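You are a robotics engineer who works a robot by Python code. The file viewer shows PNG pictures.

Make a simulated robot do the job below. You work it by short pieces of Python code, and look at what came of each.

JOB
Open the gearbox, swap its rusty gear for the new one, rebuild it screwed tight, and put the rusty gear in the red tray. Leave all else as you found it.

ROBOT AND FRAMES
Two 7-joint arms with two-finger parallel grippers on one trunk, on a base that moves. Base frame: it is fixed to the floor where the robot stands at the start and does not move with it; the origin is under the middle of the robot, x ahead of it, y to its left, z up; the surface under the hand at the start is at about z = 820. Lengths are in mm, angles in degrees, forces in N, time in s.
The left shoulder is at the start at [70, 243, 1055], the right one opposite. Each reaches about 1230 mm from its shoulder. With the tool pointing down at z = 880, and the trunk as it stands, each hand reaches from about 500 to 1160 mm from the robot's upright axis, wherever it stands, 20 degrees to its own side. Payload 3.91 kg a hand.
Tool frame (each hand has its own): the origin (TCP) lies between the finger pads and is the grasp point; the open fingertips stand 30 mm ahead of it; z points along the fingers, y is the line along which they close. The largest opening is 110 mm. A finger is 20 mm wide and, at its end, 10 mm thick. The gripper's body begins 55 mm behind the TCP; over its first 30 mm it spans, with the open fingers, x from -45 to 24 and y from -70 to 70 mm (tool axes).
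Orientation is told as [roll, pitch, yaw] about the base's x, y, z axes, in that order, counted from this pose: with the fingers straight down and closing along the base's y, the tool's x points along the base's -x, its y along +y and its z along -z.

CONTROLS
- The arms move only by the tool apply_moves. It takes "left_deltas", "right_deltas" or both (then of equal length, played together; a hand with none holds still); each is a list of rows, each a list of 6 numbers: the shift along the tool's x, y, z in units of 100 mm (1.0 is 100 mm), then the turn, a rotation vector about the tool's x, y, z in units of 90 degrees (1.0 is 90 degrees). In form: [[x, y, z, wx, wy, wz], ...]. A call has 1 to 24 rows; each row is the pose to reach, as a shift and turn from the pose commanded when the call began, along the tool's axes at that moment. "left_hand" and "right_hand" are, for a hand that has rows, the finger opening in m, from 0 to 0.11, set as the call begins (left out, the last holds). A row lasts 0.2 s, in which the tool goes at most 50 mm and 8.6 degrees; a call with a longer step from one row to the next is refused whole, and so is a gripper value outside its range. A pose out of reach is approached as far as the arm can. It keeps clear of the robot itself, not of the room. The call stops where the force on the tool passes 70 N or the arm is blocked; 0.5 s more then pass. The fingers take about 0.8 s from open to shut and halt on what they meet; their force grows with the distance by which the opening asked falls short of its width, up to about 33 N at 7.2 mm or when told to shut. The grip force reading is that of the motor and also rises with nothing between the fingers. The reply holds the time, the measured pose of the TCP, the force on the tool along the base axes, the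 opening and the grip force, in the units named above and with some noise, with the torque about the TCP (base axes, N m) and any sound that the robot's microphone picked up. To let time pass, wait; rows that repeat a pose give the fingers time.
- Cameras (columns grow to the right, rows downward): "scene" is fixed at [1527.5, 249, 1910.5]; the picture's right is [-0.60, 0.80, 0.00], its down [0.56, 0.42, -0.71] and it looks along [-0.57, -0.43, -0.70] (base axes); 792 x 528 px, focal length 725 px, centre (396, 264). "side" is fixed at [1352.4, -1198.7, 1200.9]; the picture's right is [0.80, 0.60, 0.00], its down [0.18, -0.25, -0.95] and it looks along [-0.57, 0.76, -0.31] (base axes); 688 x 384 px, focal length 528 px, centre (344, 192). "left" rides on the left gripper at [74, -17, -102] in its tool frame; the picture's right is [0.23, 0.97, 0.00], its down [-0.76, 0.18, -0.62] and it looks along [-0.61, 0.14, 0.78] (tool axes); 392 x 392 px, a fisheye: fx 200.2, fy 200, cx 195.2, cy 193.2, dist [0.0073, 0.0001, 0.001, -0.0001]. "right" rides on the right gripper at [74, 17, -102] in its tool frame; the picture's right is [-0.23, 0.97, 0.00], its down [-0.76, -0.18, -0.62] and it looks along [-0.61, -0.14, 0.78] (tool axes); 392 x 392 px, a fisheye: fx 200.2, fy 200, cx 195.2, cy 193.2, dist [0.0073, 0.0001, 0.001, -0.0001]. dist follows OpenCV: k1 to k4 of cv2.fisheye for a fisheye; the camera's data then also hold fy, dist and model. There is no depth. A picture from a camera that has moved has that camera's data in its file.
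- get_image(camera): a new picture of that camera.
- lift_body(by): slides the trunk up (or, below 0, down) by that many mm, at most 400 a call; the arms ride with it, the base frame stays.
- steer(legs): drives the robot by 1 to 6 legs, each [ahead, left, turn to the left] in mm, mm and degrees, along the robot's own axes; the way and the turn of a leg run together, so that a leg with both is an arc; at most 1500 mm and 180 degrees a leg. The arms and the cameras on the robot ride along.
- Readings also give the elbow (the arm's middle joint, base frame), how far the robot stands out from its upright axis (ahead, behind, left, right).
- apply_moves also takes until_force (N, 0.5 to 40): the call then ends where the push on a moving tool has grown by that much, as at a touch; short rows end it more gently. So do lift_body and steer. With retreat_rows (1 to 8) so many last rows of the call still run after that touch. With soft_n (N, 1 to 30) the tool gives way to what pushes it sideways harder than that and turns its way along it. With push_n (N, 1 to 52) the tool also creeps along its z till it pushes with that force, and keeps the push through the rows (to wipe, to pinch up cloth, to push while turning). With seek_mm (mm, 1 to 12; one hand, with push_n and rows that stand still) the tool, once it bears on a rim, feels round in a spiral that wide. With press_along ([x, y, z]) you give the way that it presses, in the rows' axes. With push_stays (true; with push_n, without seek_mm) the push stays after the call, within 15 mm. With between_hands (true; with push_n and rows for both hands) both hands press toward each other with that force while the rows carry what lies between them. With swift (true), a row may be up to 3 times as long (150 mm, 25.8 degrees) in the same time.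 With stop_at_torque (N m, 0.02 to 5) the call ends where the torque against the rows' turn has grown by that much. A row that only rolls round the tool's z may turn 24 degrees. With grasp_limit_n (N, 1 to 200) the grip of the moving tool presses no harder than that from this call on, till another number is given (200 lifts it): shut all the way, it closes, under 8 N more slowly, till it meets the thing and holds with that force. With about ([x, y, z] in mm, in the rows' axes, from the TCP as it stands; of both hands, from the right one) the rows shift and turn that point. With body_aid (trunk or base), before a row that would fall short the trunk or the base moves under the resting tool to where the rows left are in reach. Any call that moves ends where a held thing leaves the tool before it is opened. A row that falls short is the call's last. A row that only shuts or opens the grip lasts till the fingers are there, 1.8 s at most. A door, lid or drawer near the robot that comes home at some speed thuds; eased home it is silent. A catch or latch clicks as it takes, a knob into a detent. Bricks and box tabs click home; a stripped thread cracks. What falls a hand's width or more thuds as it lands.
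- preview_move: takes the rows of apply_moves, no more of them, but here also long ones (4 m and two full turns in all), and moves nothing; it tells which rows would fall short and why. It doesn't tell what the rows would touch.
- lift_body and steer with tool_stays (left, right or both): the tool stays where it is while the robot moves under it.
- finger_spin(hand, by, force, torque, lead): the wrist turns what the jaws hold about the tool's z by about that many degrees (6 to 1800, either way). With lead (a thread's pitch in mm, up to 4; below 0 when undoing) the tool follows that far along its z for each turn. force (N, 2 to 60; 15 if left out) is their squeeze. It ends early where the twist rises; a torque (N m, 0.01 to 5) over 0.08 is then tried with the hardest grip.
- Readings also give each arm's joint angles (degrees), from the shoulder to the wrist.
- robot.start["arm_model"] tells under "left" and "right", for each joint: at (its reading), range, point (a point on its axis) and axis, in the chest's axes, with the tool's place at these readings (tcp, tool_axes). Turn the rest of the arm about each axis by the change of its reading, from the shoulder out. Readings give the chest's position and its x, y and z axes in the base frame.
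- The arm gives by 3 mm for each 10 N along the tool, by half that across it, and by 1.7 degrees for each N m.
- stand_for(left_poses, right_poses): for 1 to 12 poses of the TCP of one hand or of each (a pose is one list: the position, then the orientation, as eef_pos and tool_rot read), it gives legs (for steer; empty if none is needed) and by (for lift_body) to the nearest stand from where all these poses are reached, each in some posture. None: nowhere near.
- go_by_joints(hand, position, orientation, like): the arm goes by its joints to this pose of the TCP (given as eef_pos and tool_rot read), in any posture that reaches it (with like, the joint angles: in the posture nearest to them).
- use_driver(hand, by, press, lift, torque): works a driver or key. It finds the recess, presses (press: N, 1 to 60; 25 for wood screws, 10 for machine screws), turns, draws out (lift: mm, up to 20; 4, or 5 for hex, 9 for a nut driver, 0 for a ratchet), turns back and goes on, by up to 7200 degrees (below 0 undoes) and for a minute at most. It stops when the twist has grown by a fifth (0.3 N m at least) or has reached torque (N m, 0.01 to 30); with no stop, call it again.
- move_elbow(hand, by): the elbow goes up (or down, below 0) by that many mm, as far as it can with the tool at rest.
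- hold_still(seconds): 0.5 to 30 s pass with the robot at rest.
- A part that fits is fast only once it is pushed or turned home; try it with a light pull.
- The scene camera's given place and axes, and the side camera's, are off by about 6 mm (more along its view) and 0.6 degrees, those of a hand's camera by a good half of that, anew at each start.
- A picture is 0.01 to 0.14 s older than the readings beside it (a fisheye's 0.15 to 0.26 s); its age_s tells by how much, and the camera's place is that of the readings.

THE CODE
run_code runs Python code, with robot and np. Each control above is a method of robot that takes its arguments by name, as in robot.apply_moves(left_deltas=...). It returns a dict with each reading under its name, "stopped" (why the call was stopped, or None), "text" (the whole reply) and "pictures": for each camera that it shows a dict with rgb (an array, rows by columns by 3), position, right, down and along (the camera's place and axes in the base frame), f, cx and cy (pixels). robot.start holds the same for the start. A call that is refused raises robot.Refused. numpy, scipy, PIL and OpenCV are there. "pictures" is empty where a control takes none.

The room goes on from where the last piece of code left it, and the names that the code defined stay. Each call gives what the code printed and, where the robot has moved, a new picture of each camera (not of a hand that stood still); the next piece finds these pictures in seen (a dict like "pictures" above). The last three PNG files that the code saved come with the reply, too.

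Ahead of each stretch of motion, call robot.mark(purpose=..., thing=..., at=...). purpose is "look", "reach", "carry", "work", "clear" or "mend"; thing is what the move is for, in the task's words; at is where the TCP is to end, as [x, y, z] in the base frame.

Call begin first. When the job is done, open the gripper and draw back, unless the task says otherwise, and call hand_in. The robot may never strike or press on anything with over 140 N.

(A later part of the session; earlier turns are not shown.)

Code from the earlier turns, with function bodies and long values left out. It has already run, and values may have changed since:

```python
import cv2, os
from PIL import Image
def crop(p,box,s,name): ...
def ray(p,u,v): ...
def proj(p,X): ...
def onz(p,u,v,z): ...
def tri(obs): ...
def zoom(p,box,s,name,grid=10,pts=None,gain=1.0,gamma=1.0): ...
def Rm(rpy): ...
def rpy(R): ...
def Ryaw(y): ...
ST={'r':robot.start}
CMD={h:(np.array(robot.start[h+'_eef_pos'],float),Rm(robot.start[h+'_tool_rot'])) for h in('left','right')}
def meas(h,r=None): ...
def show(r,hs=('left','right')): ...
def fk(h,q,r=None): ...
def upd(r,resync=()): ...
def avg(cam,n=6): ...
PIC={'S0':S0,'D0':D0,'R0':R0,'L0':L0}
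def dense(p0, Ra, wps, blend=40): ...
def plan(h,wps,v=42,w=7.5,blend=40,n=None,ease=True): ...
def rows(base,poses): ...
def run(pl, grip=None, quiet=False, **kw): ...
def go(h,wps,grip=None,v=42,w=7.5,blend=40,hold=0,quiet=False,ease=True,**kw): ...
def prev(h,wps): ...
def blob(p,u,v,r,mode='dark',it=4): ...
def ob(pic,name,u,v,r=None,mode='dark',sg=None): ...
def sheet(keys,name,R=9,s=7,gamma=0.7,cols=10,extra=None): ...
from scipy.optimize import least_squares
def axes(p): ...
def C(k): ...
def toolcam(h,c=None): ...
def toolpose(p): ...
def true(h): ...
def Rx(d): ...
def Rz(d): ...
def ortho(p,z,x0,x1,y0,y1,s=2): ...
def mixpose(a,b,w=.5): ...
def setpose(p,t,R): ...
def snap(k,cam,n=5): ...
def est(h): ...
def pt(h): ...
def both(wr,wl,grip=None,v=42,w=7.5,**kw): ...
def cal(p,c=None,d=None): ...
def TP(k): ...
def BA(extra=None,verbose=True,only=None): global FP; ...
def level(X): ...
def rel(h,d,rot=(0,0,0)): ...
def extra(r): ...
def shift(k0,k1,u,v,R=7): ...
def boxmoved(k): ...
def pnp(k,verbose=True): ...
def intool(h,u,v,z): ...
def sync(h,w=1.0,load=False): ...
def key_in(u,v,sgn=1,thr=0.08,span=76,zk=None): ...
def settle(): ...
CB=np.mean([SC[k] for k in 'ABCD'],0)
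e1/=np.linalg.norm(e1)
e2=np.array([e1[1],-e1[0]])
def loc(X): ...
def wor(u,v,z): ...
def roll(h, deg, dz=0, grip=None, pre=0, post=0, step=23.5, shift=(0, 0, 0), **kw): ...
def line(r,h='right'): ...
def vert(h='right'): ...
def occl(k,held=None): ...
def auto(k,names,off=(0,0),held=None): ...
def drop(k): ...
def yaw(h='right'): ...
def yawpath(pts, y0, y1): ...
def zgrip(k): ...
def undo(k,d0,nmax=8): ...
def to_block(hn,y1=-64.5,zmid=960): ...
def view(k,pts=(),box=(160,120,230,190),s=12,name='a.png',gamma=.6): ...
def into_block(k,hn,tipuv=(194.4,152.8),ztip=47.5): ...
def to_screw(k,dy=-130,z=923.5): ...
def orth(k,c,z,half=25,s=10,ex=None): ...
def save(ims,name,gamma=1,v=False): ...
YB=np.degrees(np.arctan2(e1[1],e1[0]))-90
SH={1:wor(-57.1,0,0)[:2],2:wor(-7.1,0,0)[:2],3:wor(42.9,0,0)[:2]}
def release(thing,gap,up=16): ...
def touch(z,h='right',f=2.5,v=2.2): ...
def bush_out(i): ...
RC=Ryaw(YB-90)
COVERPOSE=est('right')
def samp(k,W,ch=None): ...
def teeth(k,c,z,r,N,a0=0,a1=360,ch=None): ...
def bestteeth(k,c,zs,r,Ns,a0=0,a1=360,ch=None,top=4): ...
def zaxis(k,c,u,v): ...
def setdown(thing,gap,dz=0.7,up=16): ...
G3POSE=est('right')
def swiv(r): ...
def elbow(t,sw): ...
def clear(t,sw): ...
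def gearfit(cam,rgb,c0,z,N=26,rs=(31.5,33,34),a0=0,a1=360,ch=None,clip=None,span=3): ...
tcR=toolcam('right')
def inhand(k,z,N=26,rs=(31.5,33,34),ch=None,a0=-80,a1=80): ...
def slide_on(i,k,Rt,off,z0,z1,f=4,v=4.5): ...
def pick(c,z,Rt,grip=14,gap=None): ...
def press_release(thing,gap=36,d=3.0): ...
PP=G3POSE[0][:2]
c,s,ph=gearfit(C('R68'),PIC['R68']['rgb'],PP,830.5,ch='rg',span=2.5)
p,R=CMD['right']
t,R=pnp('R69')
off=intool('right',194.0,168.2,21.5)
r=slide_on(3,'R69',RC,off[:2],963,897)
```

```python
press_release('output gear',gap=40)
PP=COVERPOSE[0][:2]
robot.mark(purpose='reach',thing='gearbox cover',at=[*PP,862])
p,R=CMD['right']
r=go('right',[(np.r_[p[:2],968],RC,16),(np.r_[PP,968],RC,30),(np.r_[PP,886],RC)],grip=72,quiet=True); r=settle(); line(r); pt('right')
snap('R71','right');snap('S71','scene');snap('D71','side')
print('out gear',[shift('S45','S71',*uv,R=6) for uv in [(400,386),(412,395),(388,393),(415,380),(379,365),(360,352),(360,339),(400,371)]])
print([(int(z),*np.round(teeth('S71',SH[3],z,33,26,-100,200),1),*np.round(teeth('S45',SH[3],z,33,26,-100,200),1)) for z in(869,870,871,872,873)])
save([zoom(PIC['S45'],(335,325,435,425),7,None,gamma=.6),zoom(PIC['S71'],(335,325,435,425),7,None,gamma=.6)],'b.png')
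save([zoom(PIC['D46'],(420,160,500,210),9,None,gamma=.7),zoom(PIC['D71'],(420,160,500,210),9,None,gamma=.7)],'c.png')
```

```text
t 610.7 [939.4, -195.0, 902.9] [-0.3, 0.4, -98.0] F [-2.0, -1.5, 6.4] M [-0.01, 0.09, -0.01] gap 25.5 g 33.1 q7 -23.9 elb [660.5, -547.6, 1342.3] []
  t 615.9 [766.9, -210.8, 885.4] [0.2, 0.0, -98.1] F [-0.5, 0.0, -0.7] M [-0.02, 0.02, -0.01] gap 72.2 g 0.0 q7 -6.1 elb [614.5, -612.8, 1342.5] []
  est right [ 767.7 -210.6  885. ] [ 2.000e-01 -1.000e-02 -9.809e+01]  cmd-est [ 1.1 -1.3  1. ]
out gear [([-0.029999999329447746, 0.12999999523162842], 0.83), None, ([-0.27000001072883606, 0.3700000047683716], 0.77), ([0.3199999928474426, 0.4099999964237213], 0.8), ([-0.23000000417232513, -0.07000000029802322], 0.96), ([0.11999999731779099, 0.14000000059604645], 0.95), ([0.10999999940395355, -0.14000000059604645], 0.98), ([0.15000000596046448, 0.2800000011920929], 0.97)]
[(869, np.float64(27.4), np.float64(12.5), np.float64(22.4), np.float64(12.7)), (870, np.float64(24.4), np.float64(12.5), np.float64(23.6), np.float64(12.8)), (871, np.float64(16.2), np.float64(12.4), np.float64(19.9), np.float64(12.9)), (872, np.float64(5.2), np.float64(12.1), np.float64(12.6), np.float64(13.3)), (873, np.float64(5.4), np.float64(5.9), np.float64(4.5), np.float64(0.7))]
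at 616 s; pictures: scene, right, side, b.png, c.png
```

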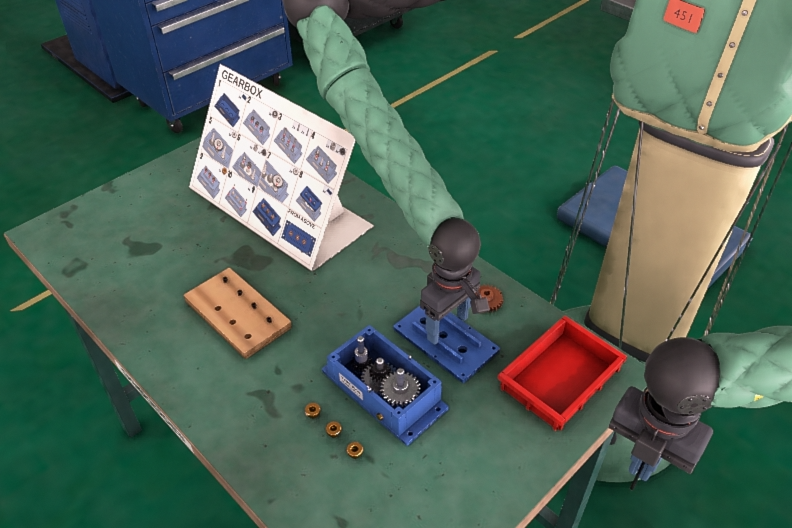

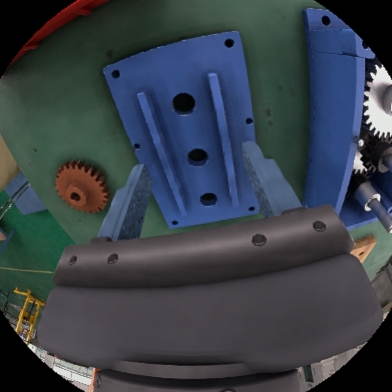

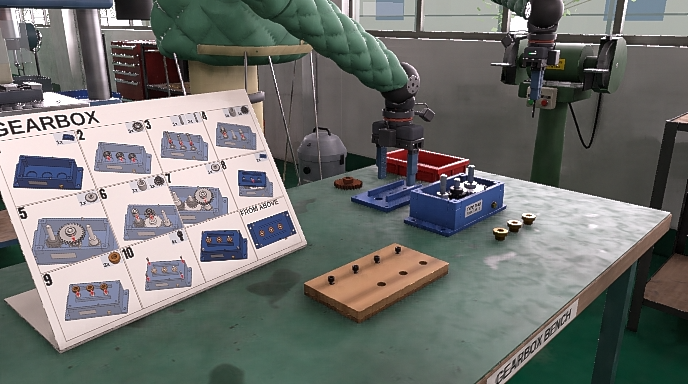

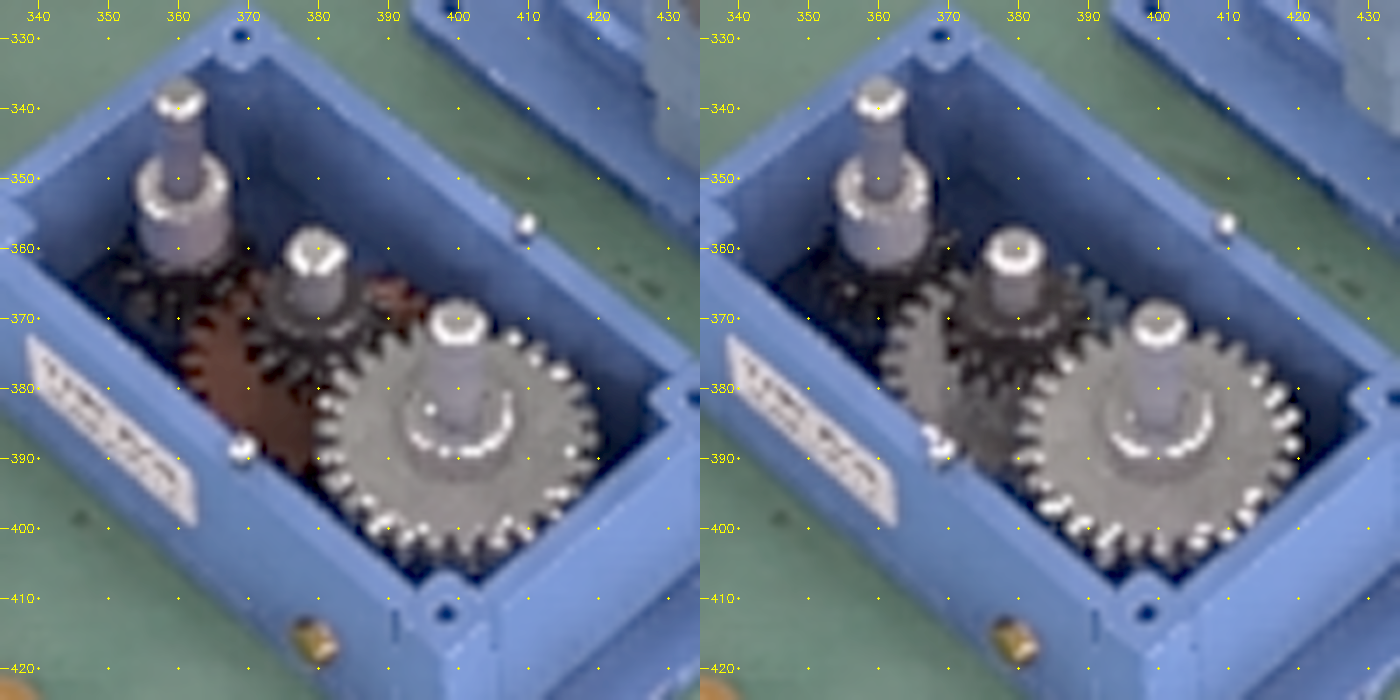

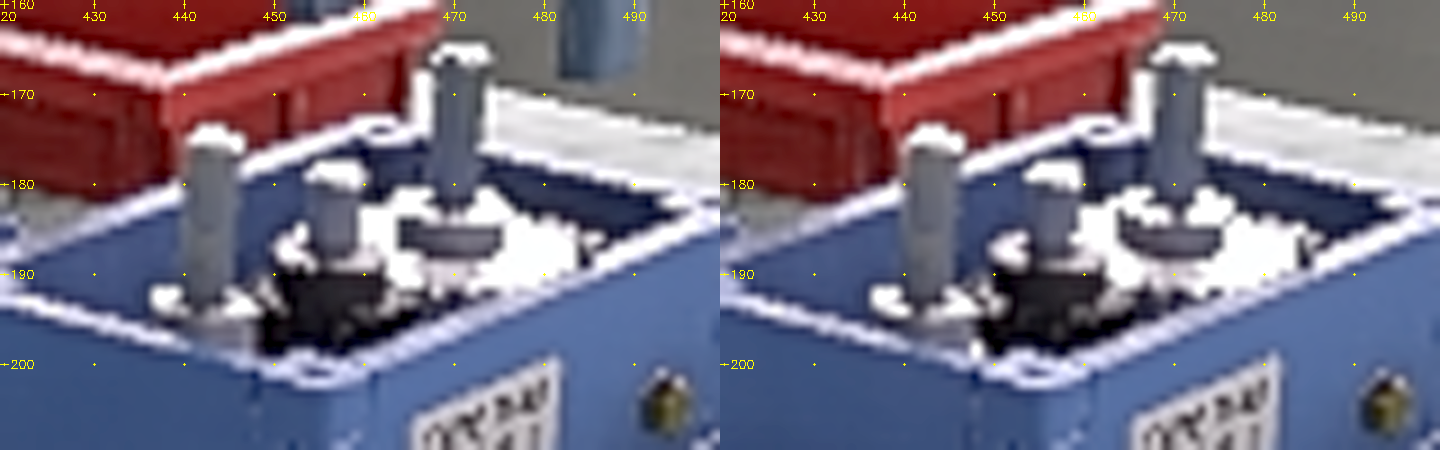

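```python
CH={'A':(-82.6,-44),'B':(-82.6,44),'C':(82.6,44),'D':(82.6,-44),'d1':(17.7,48.7),'d2':(17.7,-48.7),'s1':(-57.1,0),'s2':(-7.1,0),'s3':(42.9,0)}
CR={'A':3.4,'B':3.4,'C':3.4,'D':3.4,'d1':2.6,'d2':2.6,'s1':9,'s2':9,'s3':9}
def coverfit(cam,pic,c0,ex,ey,z,names,verbose=True):
    A=[];B=[]
    for n in names:
        X=np.r_[c0+CH[n][0]*ex+CH[n][1]*ey,z]; u,v=proj(cam,X); rr=CR[n]*200/np.linalg.norm(X-cam['position'])*1.15+2
        u,v=blob(pic,u,v,rr,'darkb'); A.append(CH[n]);B.append(onz(cam,u,v,z)[:2])
    A=np.array(A);B=np.array(B)
    def f(x):
        c,s=np.cos(x[2]),np.sin(x[2]); Q=np.array([[c,-s],[s,c]]); return (x[:2]+A[:,:1]*(Q@ex)+A[:,1:]*(Q@ey)-B).ravel()
    s=least_squares(f,np.r_[c0,0.])
    if verbose: print('  cover',s.x[:2].round(2),round(np.degrees(s.x[2]),2),dict(zip(names,s.fun.reshape(-1,2).round(1).tolist())))
    return s.x[:2],np.degrees(s.x[2])
c,a=coverfit(C('R71'),PIC['R71'],PP,e1,e2,830.4,['A','B','C','D','d1','d2'])
print('in hand before',coverfit(tcR,PIC['R44'],np.zeros(2),np.array([1.,0]),np.array([0,1.]),30.6,['C','D','d1','d2']))
CMD['right']=TP('R71')
r=pick(c,861.2,Ryaw(YB-90+a),grip=40)
robot.mark(purpose='carry',thing='gearbox cover',at=[*CB,923])
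p,R=CMD['right']
r=go('right',[(p+[0,0,10],R,4),(np.r_[p[:2],984],RC,30),(np.r_[CB,984],RC,12),(np.r_[CB,967],RC)],v=34,quiet=True); r=settle(); line(r); pt('right')
snap('R72','right')
ci,ai=coverfit(tcR,PIC['R72'],np.zeros(2),np.array([1.,0]),np.array([0,1.]),30.6,['C','D','d1','d2'])
view('R72',box=(70,0,330,230),s=5,gamma=.7)
```

```text
cover [ 768.05 -212.2 ] 0.08 {'A': [-0.4, -0.9], 'B': [-0.1, -1.0], 'C': [0.1, 0.5], 'D': [-0.7, 0.8], 'd1': [-1.3, 0.4], 'd2': [2.5, 0.2]}
  cover [-0.77 -0.03] -0.1 {'C': [-0.2, -0.3], 'D': [-0.1, 0.4], 'd1': [0.3, -0.4], 'd2': [0.1, 0.3]}
in hand before (array([-0.77166   , -0.02835413]), np.float64(-0.10090483091537923))
  t 618.9 [770.0, -211.5, 862.0] [-0.2, 0.2, -97.7] F [-1.2, 0.3, 1.6] M [0.2, -0.22, 0.05] gap 57.8 g 33.4 q7 -7.2 elb [615.1, -612.1, 1324.4] []
  t 621.9 [932.4, -236.9, 966.9] [-0.2, 0.3, -97.7] F [0.2, 0.2, -5.0] M [0.02, 0.02, -0.04] gap 57.8 g 33.4 q7 -26.2 elb [638.9, -589.9, 1380.4] []
  est right [ 932.3 -237.3  967.2] [ -0.25   0.28 -97.74]  cmd-est [-1.2 -0.2 -0.2]
  cover [-0.49  0.22] 0.25 {'C': [-0.1, -0.1], 'D': [0.3, -0.0], 'd1': [-0.0, 0.1], 'd2': [-0.2, 0.0]}
at 622 s; pictures: scene, right, side, a.png
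```

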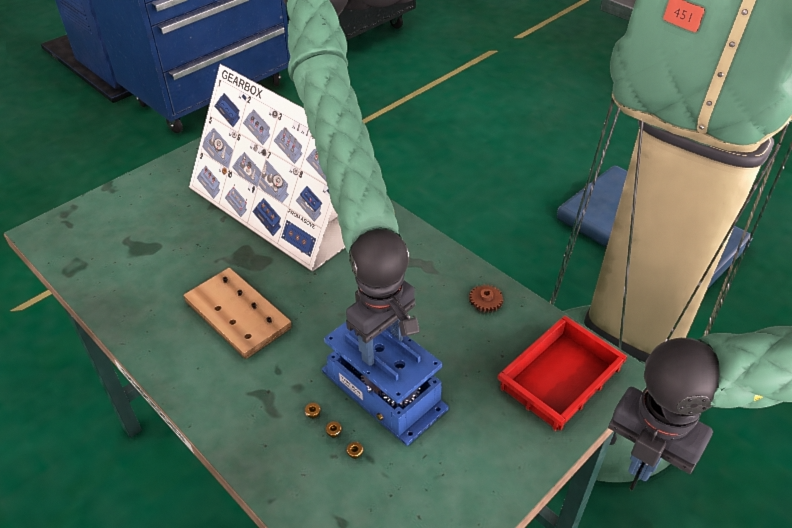

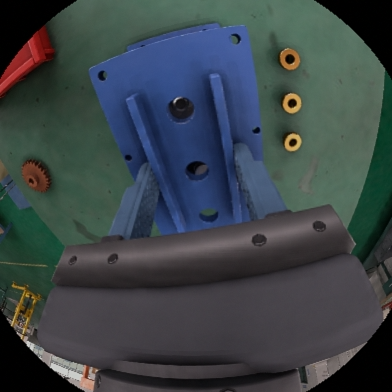

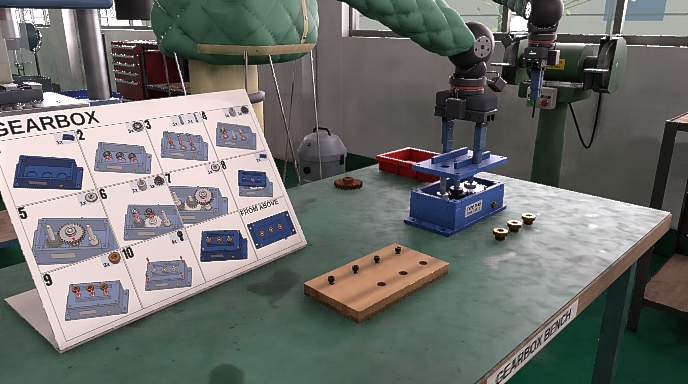

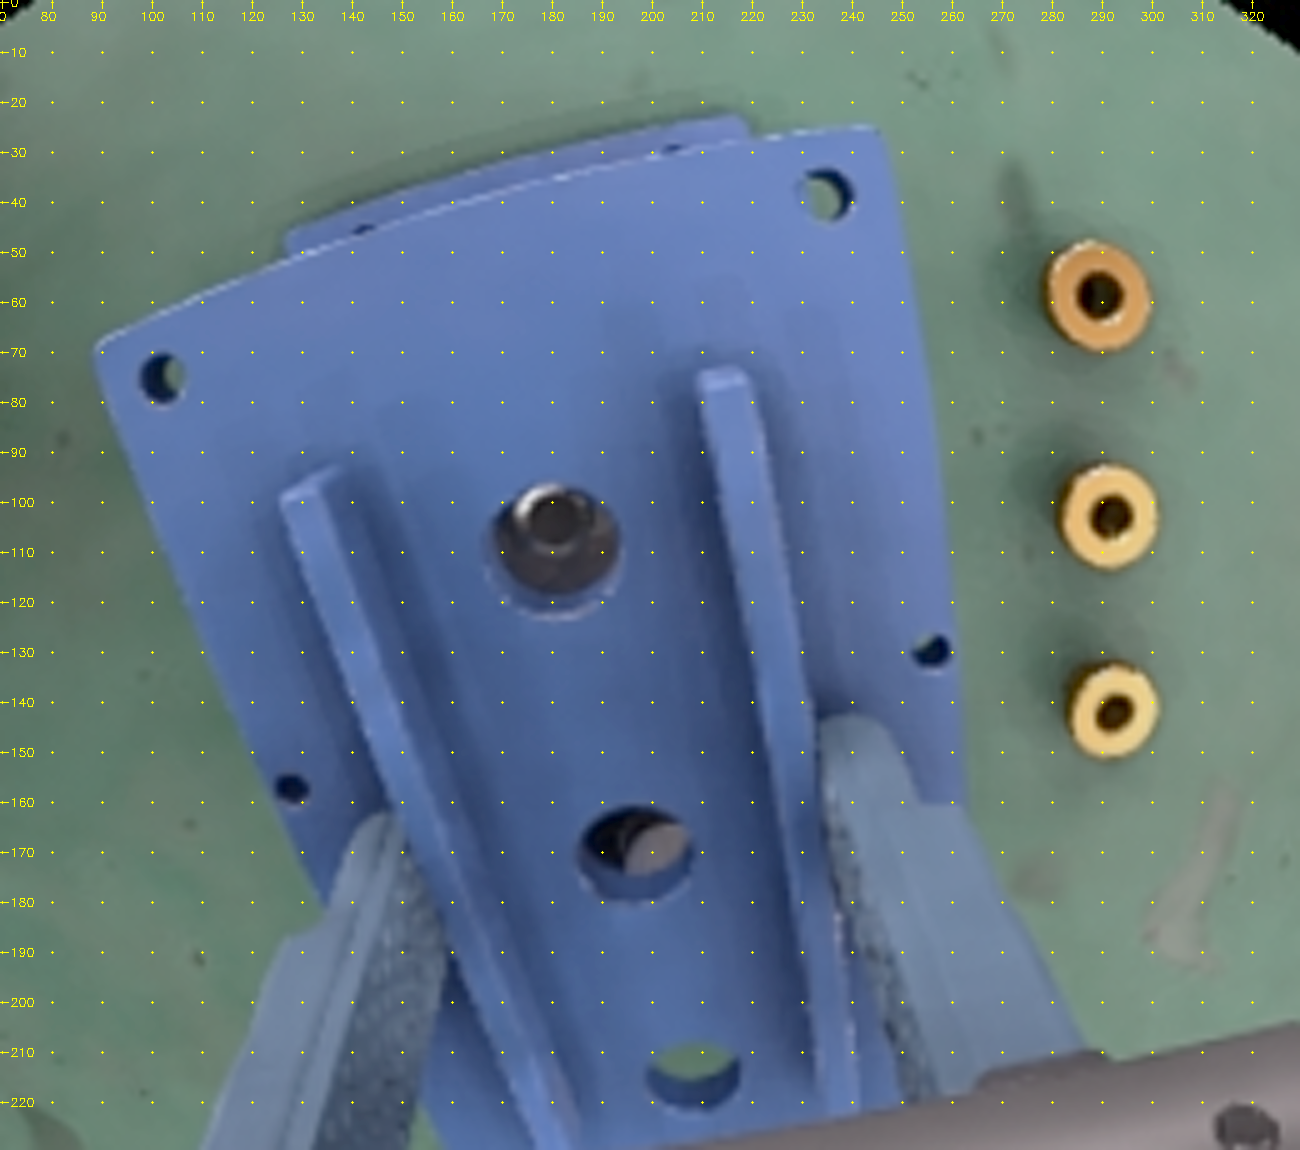

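```python
CMD['right']=mixpose(CMD['right'],est('right'),.7)
Rt=Ryaw(YB-90+0.15)
r=go('right',[(np.r_[CB+[0.2,0.4],938],Rt)],v=5,until_force=4,ease=False,quiet=True); r=settle(); line(r); pt('right')
snap('R73','right')
def toolortho(k,z,xr,yr,s=4):
    X,Y=np.meshgrid(np.arange(*xr,1/s),np.arange(*yr,1/s)); uv=proj(tcR,np.c_[X.ravel(),Y.ravel(),np.full(X.size,z)]).reshape(*X.shape,2).astype(np.float32)
    return cv2.remap(PIC[k]['rgb'],uv[...,0],uv[...,1],cv2.INTER_CUBIC)
print('in-hand px',[shift('R44','R73',*uv,R=8) for uv in [(214,77),(130,98),(95,70),(240,30),(128,157),(256,130),(180,108)]])
print('world px',[shift('R44','R73',*uv,R=13) for uv in [(301,60),(303,109),(302,151),(213,22),(125,45)]])
save([zoom(PIC['R44'],(80,0,320,230),3,None,gamma=.7),zoom(PIC['R73'],(80,0,320,230),3,None,gamma=.7)],'a.png')
```

```text
t 624.1 [932.1, -237.5, 937.1] [0.0, 0.0, -97.7] F [0.3, 0.6, -5.5] M [0.03, 0.01, -0.02] gap 57.8 g 33.1 q7 -26.0 elb [641.6, -582.2, 1364.9] []
  est right [ 932.1 -237.6  937.6] [-1.000e-02 -4.000e-02 -9.766e+01]  cmd-est [-0.8  0.5  0.4]
in-hand px [([0.4399999976158142, 0.5299999713897705], 0.96), ([1.100000023841858, -1.1399999856948853], 0.97), ([1.5, -0.8500000238418579], 0.98), ([0.41999998688697815, 0.5400000214576721], 0.99), ([0.33000001311302185, -1.149999976158142], 0.95), ([-0.3199999928474426, -0.4000000059604645], 0.98), ([-2.25, -2.1700000762939453], 0.97)]
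world px [([-0.20000000298023224, -0.9800000190734863], 0.98), ([-0.49000000953674316, -0.44999998807907104], 0.98), ([-0.6399999856948853, 0.029999999329447746], 0.99), ([-1.159999966621399, -0.8899999856948853], 0.65), ([-0.8799999952316284, -0.019999999552965164], 0.66)]
at 624 s; pictures: scene, right, side, a.png
```

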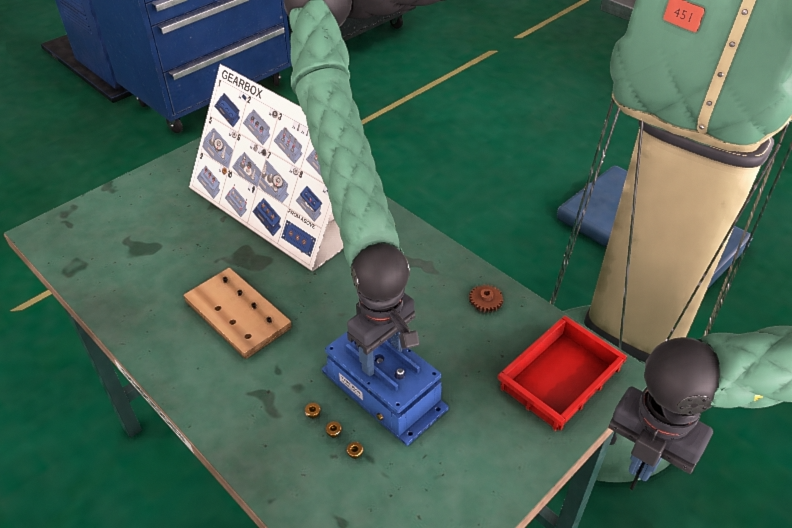

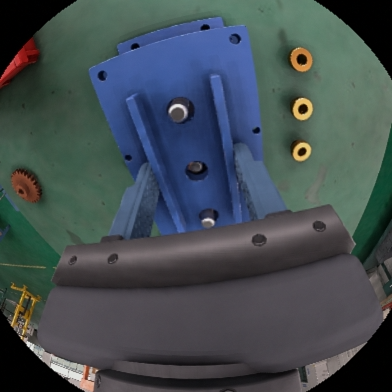

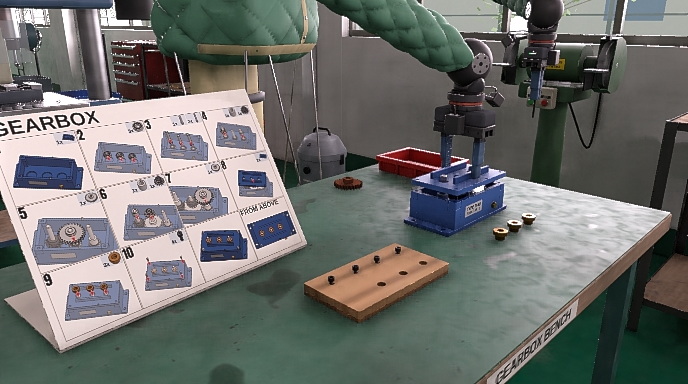

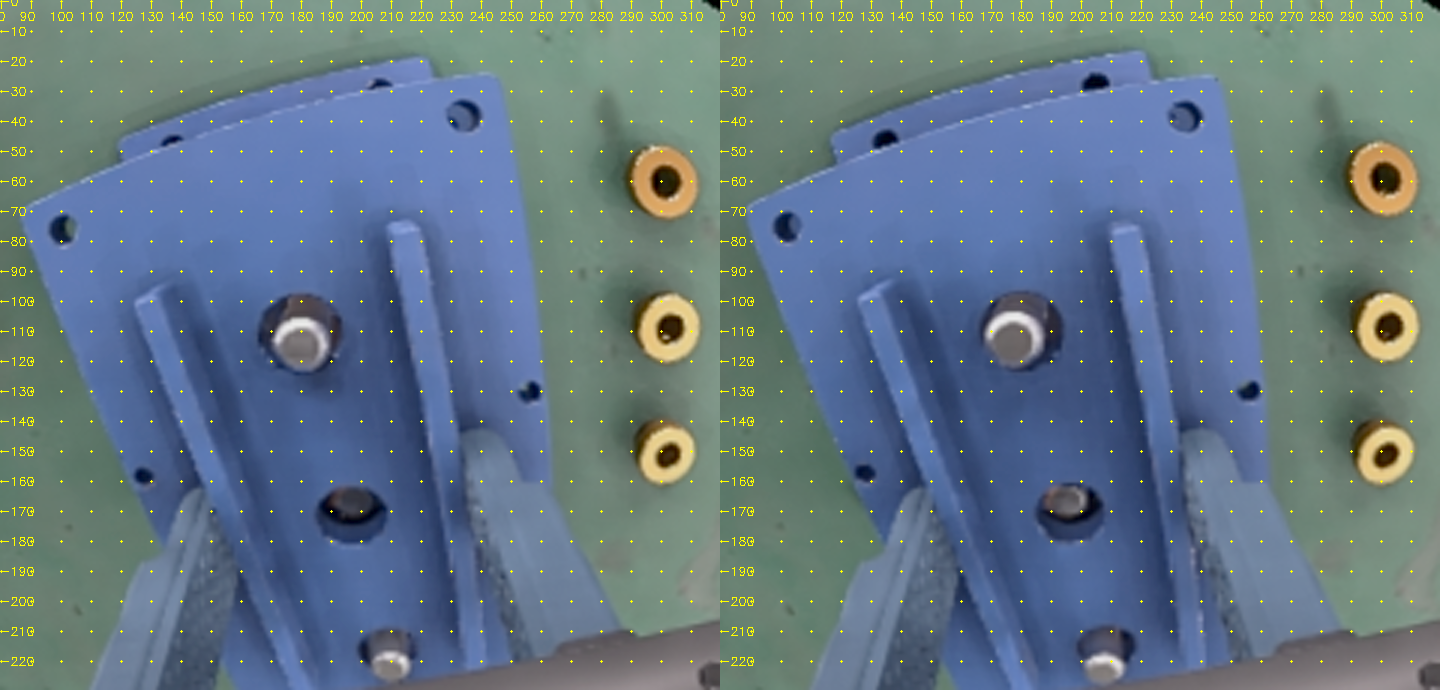

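```python
import inspect
snap('R74','right'); snap('S74','scene'); snap('D74','side')
zoom(PIC['R74'],(0,0,392,392),2.5,'a.png')
zoom(PIC['R44'],(0,0,392,392),2.5,'b.png')
zoom(PIC['S74'],(250,150,550,400),3.5,'c.png')
```

```text
at 624 s; pictures: a.png, b.png, c.png
```

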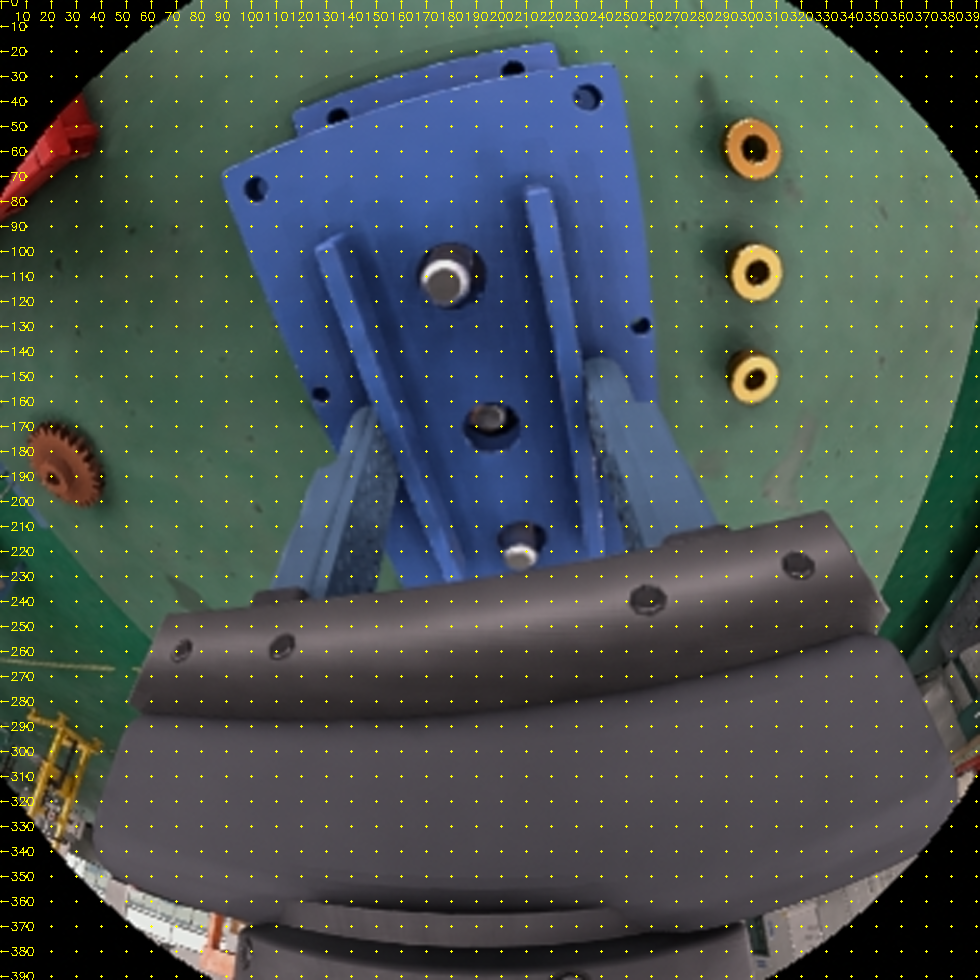

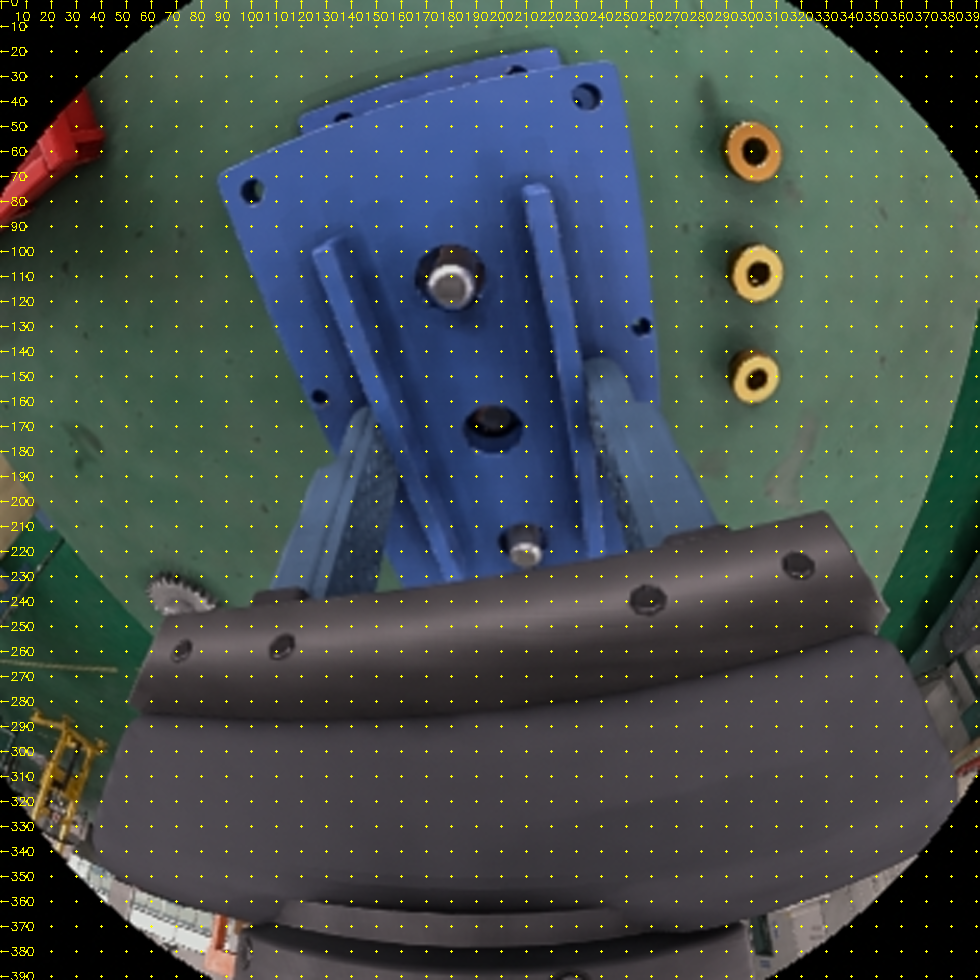

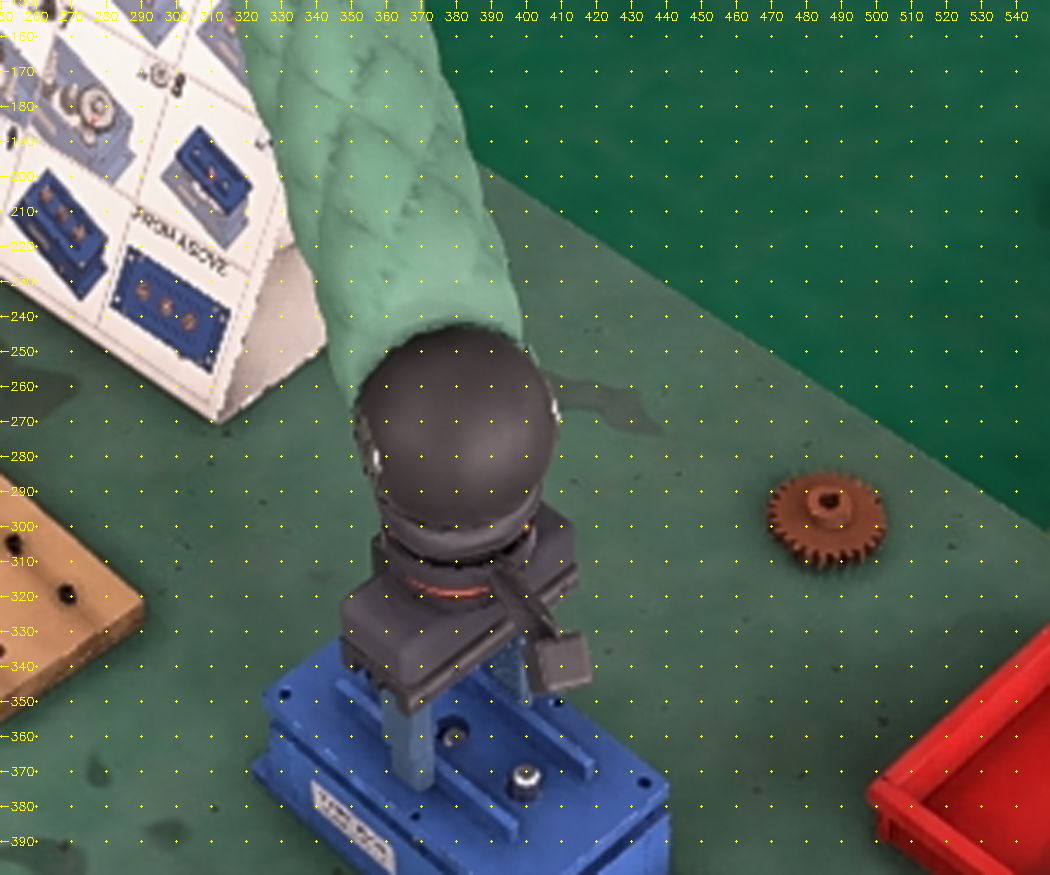

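```python
ims=[]
for k in['R43','R44','R74']:
    a=zoom(PIC[k],(160,90,200,130),10,None,grid=5,gamma=.6); b=zoom(PIC[k],(188,198,228,238),10,None,grid=5,gamma=.6); c=zoom(PIC[k],(175,150,215,190),10,None,grid=5,gamma=.5)
    ims.append(np.vstack([a,c,b]))
    t,R=TP(k); print(k,t.round(2),rpy(R).round(2))
Image.fromarray(np.hstack(ims)).save('a.png')
print(CH,CR)
```

```text
R43 [ 931.41 -236.86  922.14] [-1.600e-01  3.000e-02 -9.812e+01]
R44 [ 931.74 -236.11  939.72] [-1.60e-01  5.00e-02 -9.81e+01]
R74 [ 932.07 -237.6   937.56] [-1.000e-02 -4.000e-02 -9.766e+01]
{'A': (-82.6, -44), 'B': (-82.6, 44), 'C': (82.6, 44), 'D': (82.6, -44), 'd1': (17.7, 48.7), 'd2': (17.7, -48.7), 's1': (-57.1, 0), 's2': (-7.1, 0), 's3': (42.9, 0)} {'A': 3.4, 'B': 3.4, 'C': 3.4, 'D': 3.4, 'd1': 2.6, 'd2': 2.6, 's1': 9, 's2': 9, 's3': 9}
at 624 s; pictures: a.png
```

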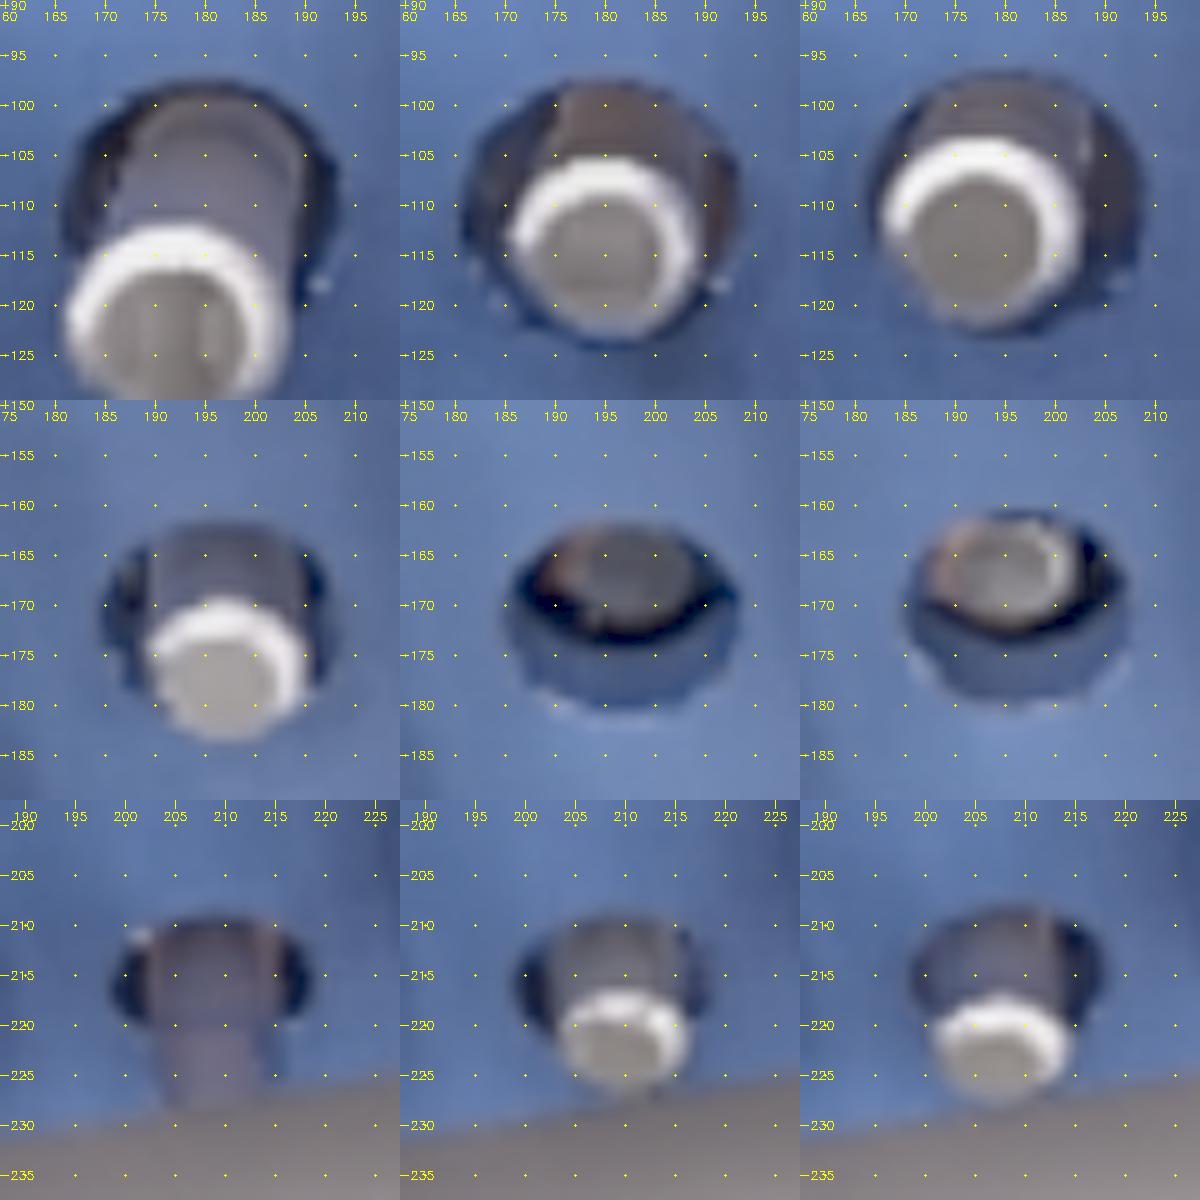

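```python
D={'R43':(922.14,{3:((176.7,123.7),(179.6,110.3)),2:((196.7,177.7),(196.4,171.3))}),
   'R44':(939.6,{3:((179.7,114.9),(179.7,110.8)),2:((197.6,166.5),(196.7,171.3)),1:((209.6,222.8),(208.8,216.5))}),
   'R74':(937.6,{3:((177.0,113.4),(180.1,109.8)),2:((195.2,166.2),(196.3,170.3)),1:((207.3,223.8),(208.2,215.7))})}
for k,(z,d) in D.items():
    for i,(s,h) in d.items():
        a=intool('right',*s,z-(900 if i==2 else 918.7)); b=intool('right',*h,29.85)
        print(k,i,a.round(2),b.round(2),(a-b)[:2].round(2))
```

```text
R43 3 [41.63 -0.39  3.44] [42.2  -0.25 29.85] [-0.57 -0.13]
R43 2 [-8.17 -0.36 22.14] [-7.4  -0.3  29.85] [-0.77 -0.06]
R44 3 [41.44  0.17 20.9 ] [41.85 -0.28 29.85] [-0.4   0.45]
R44 2 [-9.13  0.45 39.6 ] [-7.45 -0.08 29.85] [-1.68  0.53]
R44 1 [-57.49   0.24  20.9 ] [-58.42  -0.12  29.85] [0.92 0.37]
R74 3 [43.33 -0.91 18.9 ] [42.46  0.15 29.85] [ 0.87 -1.06]
R74 2 [-7.23 -1.14 37.6 ] [-6.49 -0.17 29.85] [-0.74 -0.97]
R74 1 [-56.13  -1.71  18.9 ] [-57.24  -0.47  29.85] [ 1.11 -1.23]
at 624 s; pictures: none, as the robot has not moved
```

```python
p,R=CMD['right']; c=p[:2]+[-1.0,1.1]
robot.mark(purpose='carry',thing='gearbox cover',at=[*c,922.3])
print(ST['r']['right_wrist_force'])
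ps=[(np.r_[c,z],R) for z in (936.5,935,933,931,929,927,925,923,921,919.5)]
r=run({'right':ps},until_force=7,quiet=True); line(r); pt('right'); print(r['stopped'])
snap('R75','right'); 
ims=[]
for k in['R43','R75']:
    ims.append(zoom(PIC[k],(80,10,280,240),3.5,None,grid=20,gamma=.7))
Image.fromarray(np.hstack(ims)).save('a.png')
```

```text
[0.3, 0.6, -5.5]
  t 626.7 [933.6, -236.6, 923.6] [-0.2, 0.0, -97.5] F [-1.7, -0.1, -3.2] M [0.16, -0.04, 0.04] gap 57.8 g 33.1 q7 -26.3 elb [641.7, -582.9, 1359.5] ["stopped in row 10 (right hand): the force on the tool changed by as much as was asked; the commanded pose now lies on the row's line, as far along as the tool got"]
  est right [ 932.7 -236.   923.7] [-1.900e-01  4.000e-02 -9.761e+01]  cmd-est [ 0.9 -0.6 -0.1]
stopped in row 10 (right hand): the force on the tool changed by as much as was asked; the commanded pose now lies on the row's line, as far along as the tool got
at 627 s; pictures: scene, right, side, a.png
```

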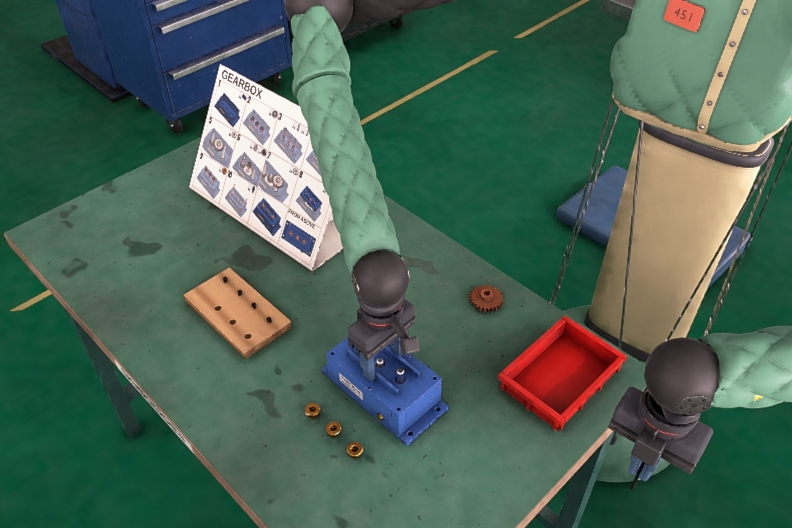

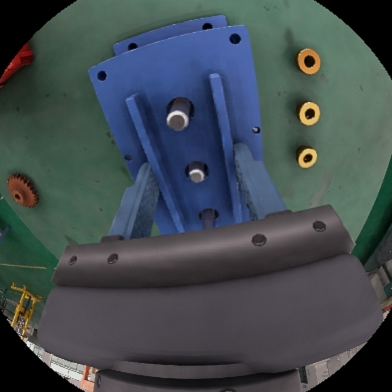

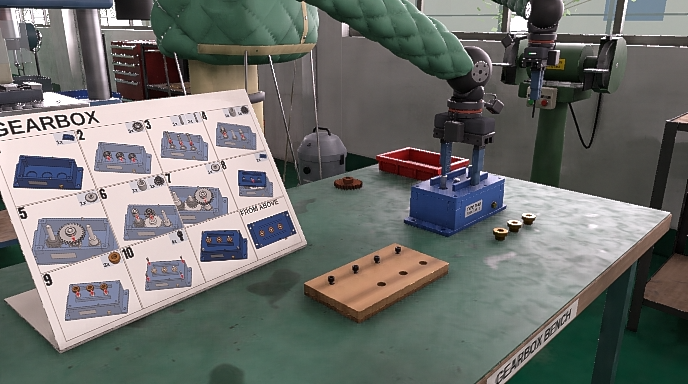

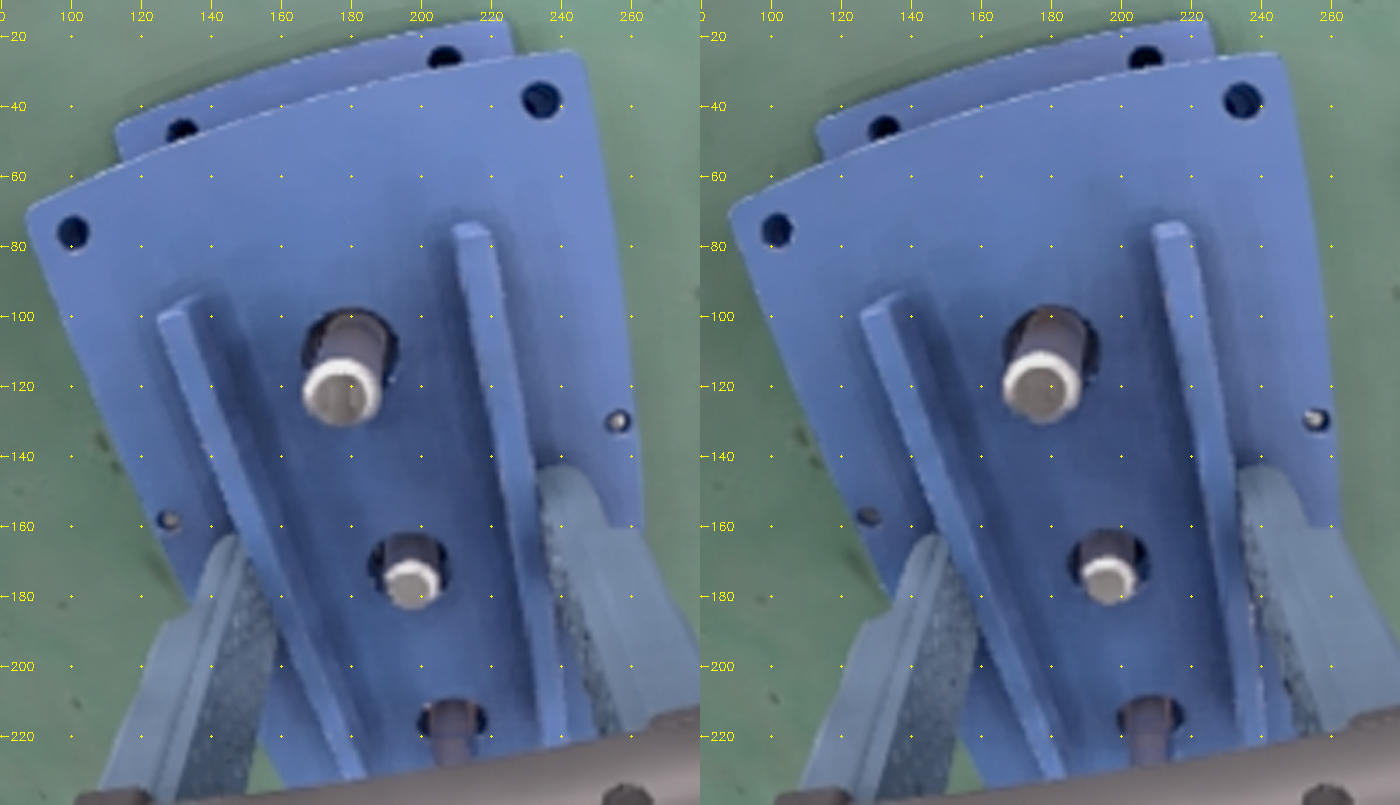

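```python
t,R=est('right'); R=Ryaw(rpy(R)[2]); c=t[:2]
robot.mark(purpose='work',thing='gearbox cover',at=[*c,922])
r=run({'right':[(np.r_[c,z],R) for z in(921.5,919,917.5)]},quiet=True); line(r); pt('right')
snap('R76','right')
for n,uv in dict(s3=(177,122),s2=(197,177),h3=(180,100),fl1=(132,45),fl2=(207,26),C=(234,38),D=(100,76),d1=(256,130),d2=(128,158)).items(): print(n,shift('R43','R76',*uv))
ims=[]
for k in['R43','R76']:
    ims.append(zoom(PIC[k],(80,10,280,240),3.5,None,grid=20,gamma=.7))
Image.fromarray(np.hstack(ims)).save('a.png')
```

```text
t 627.4 [933.3, -236.2, 923.4] [0.1, -0.1, -98.1] F [0.4, -0.5, 10.9] M [0.17, 0.59, 0.14] gap 57.9 g 32.9 q7 -25.7 elb [641.7, -582.9, 1359.5] []
  est right [ 932.4 -235.6  923.5] [ 1.300e-01 -1.000e-02 -9.811e+01]  cmd-est [ 0.3 -0.4 -6. ]
s3 ([-0.07999999821186066, -1.2899999618530273], 0.99)
s2 ([-0.7400000095367432, -0.7099999785423279], 0.96)
h3 ([0.10000000149011612, -0.6499999761581421], 0.97)
fl1 ([-0.03999999910593033, 0.019999999552965164], 0.99)
fl2 ([-0.5400000214576721, 0.25999999046325684], 0.98)
C ([0.3100000023841858, 0.25], 0.99)
D ([0.8700000047683716, -0.5], 0.99)
d1 ([-0.6800000071525574, -0.44999998807907104], 0.84)
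d2 ([-0.38999998569488525, -0.7699999809265137], 0.78)
at 627 s; pictures: scene, side, a.png
```

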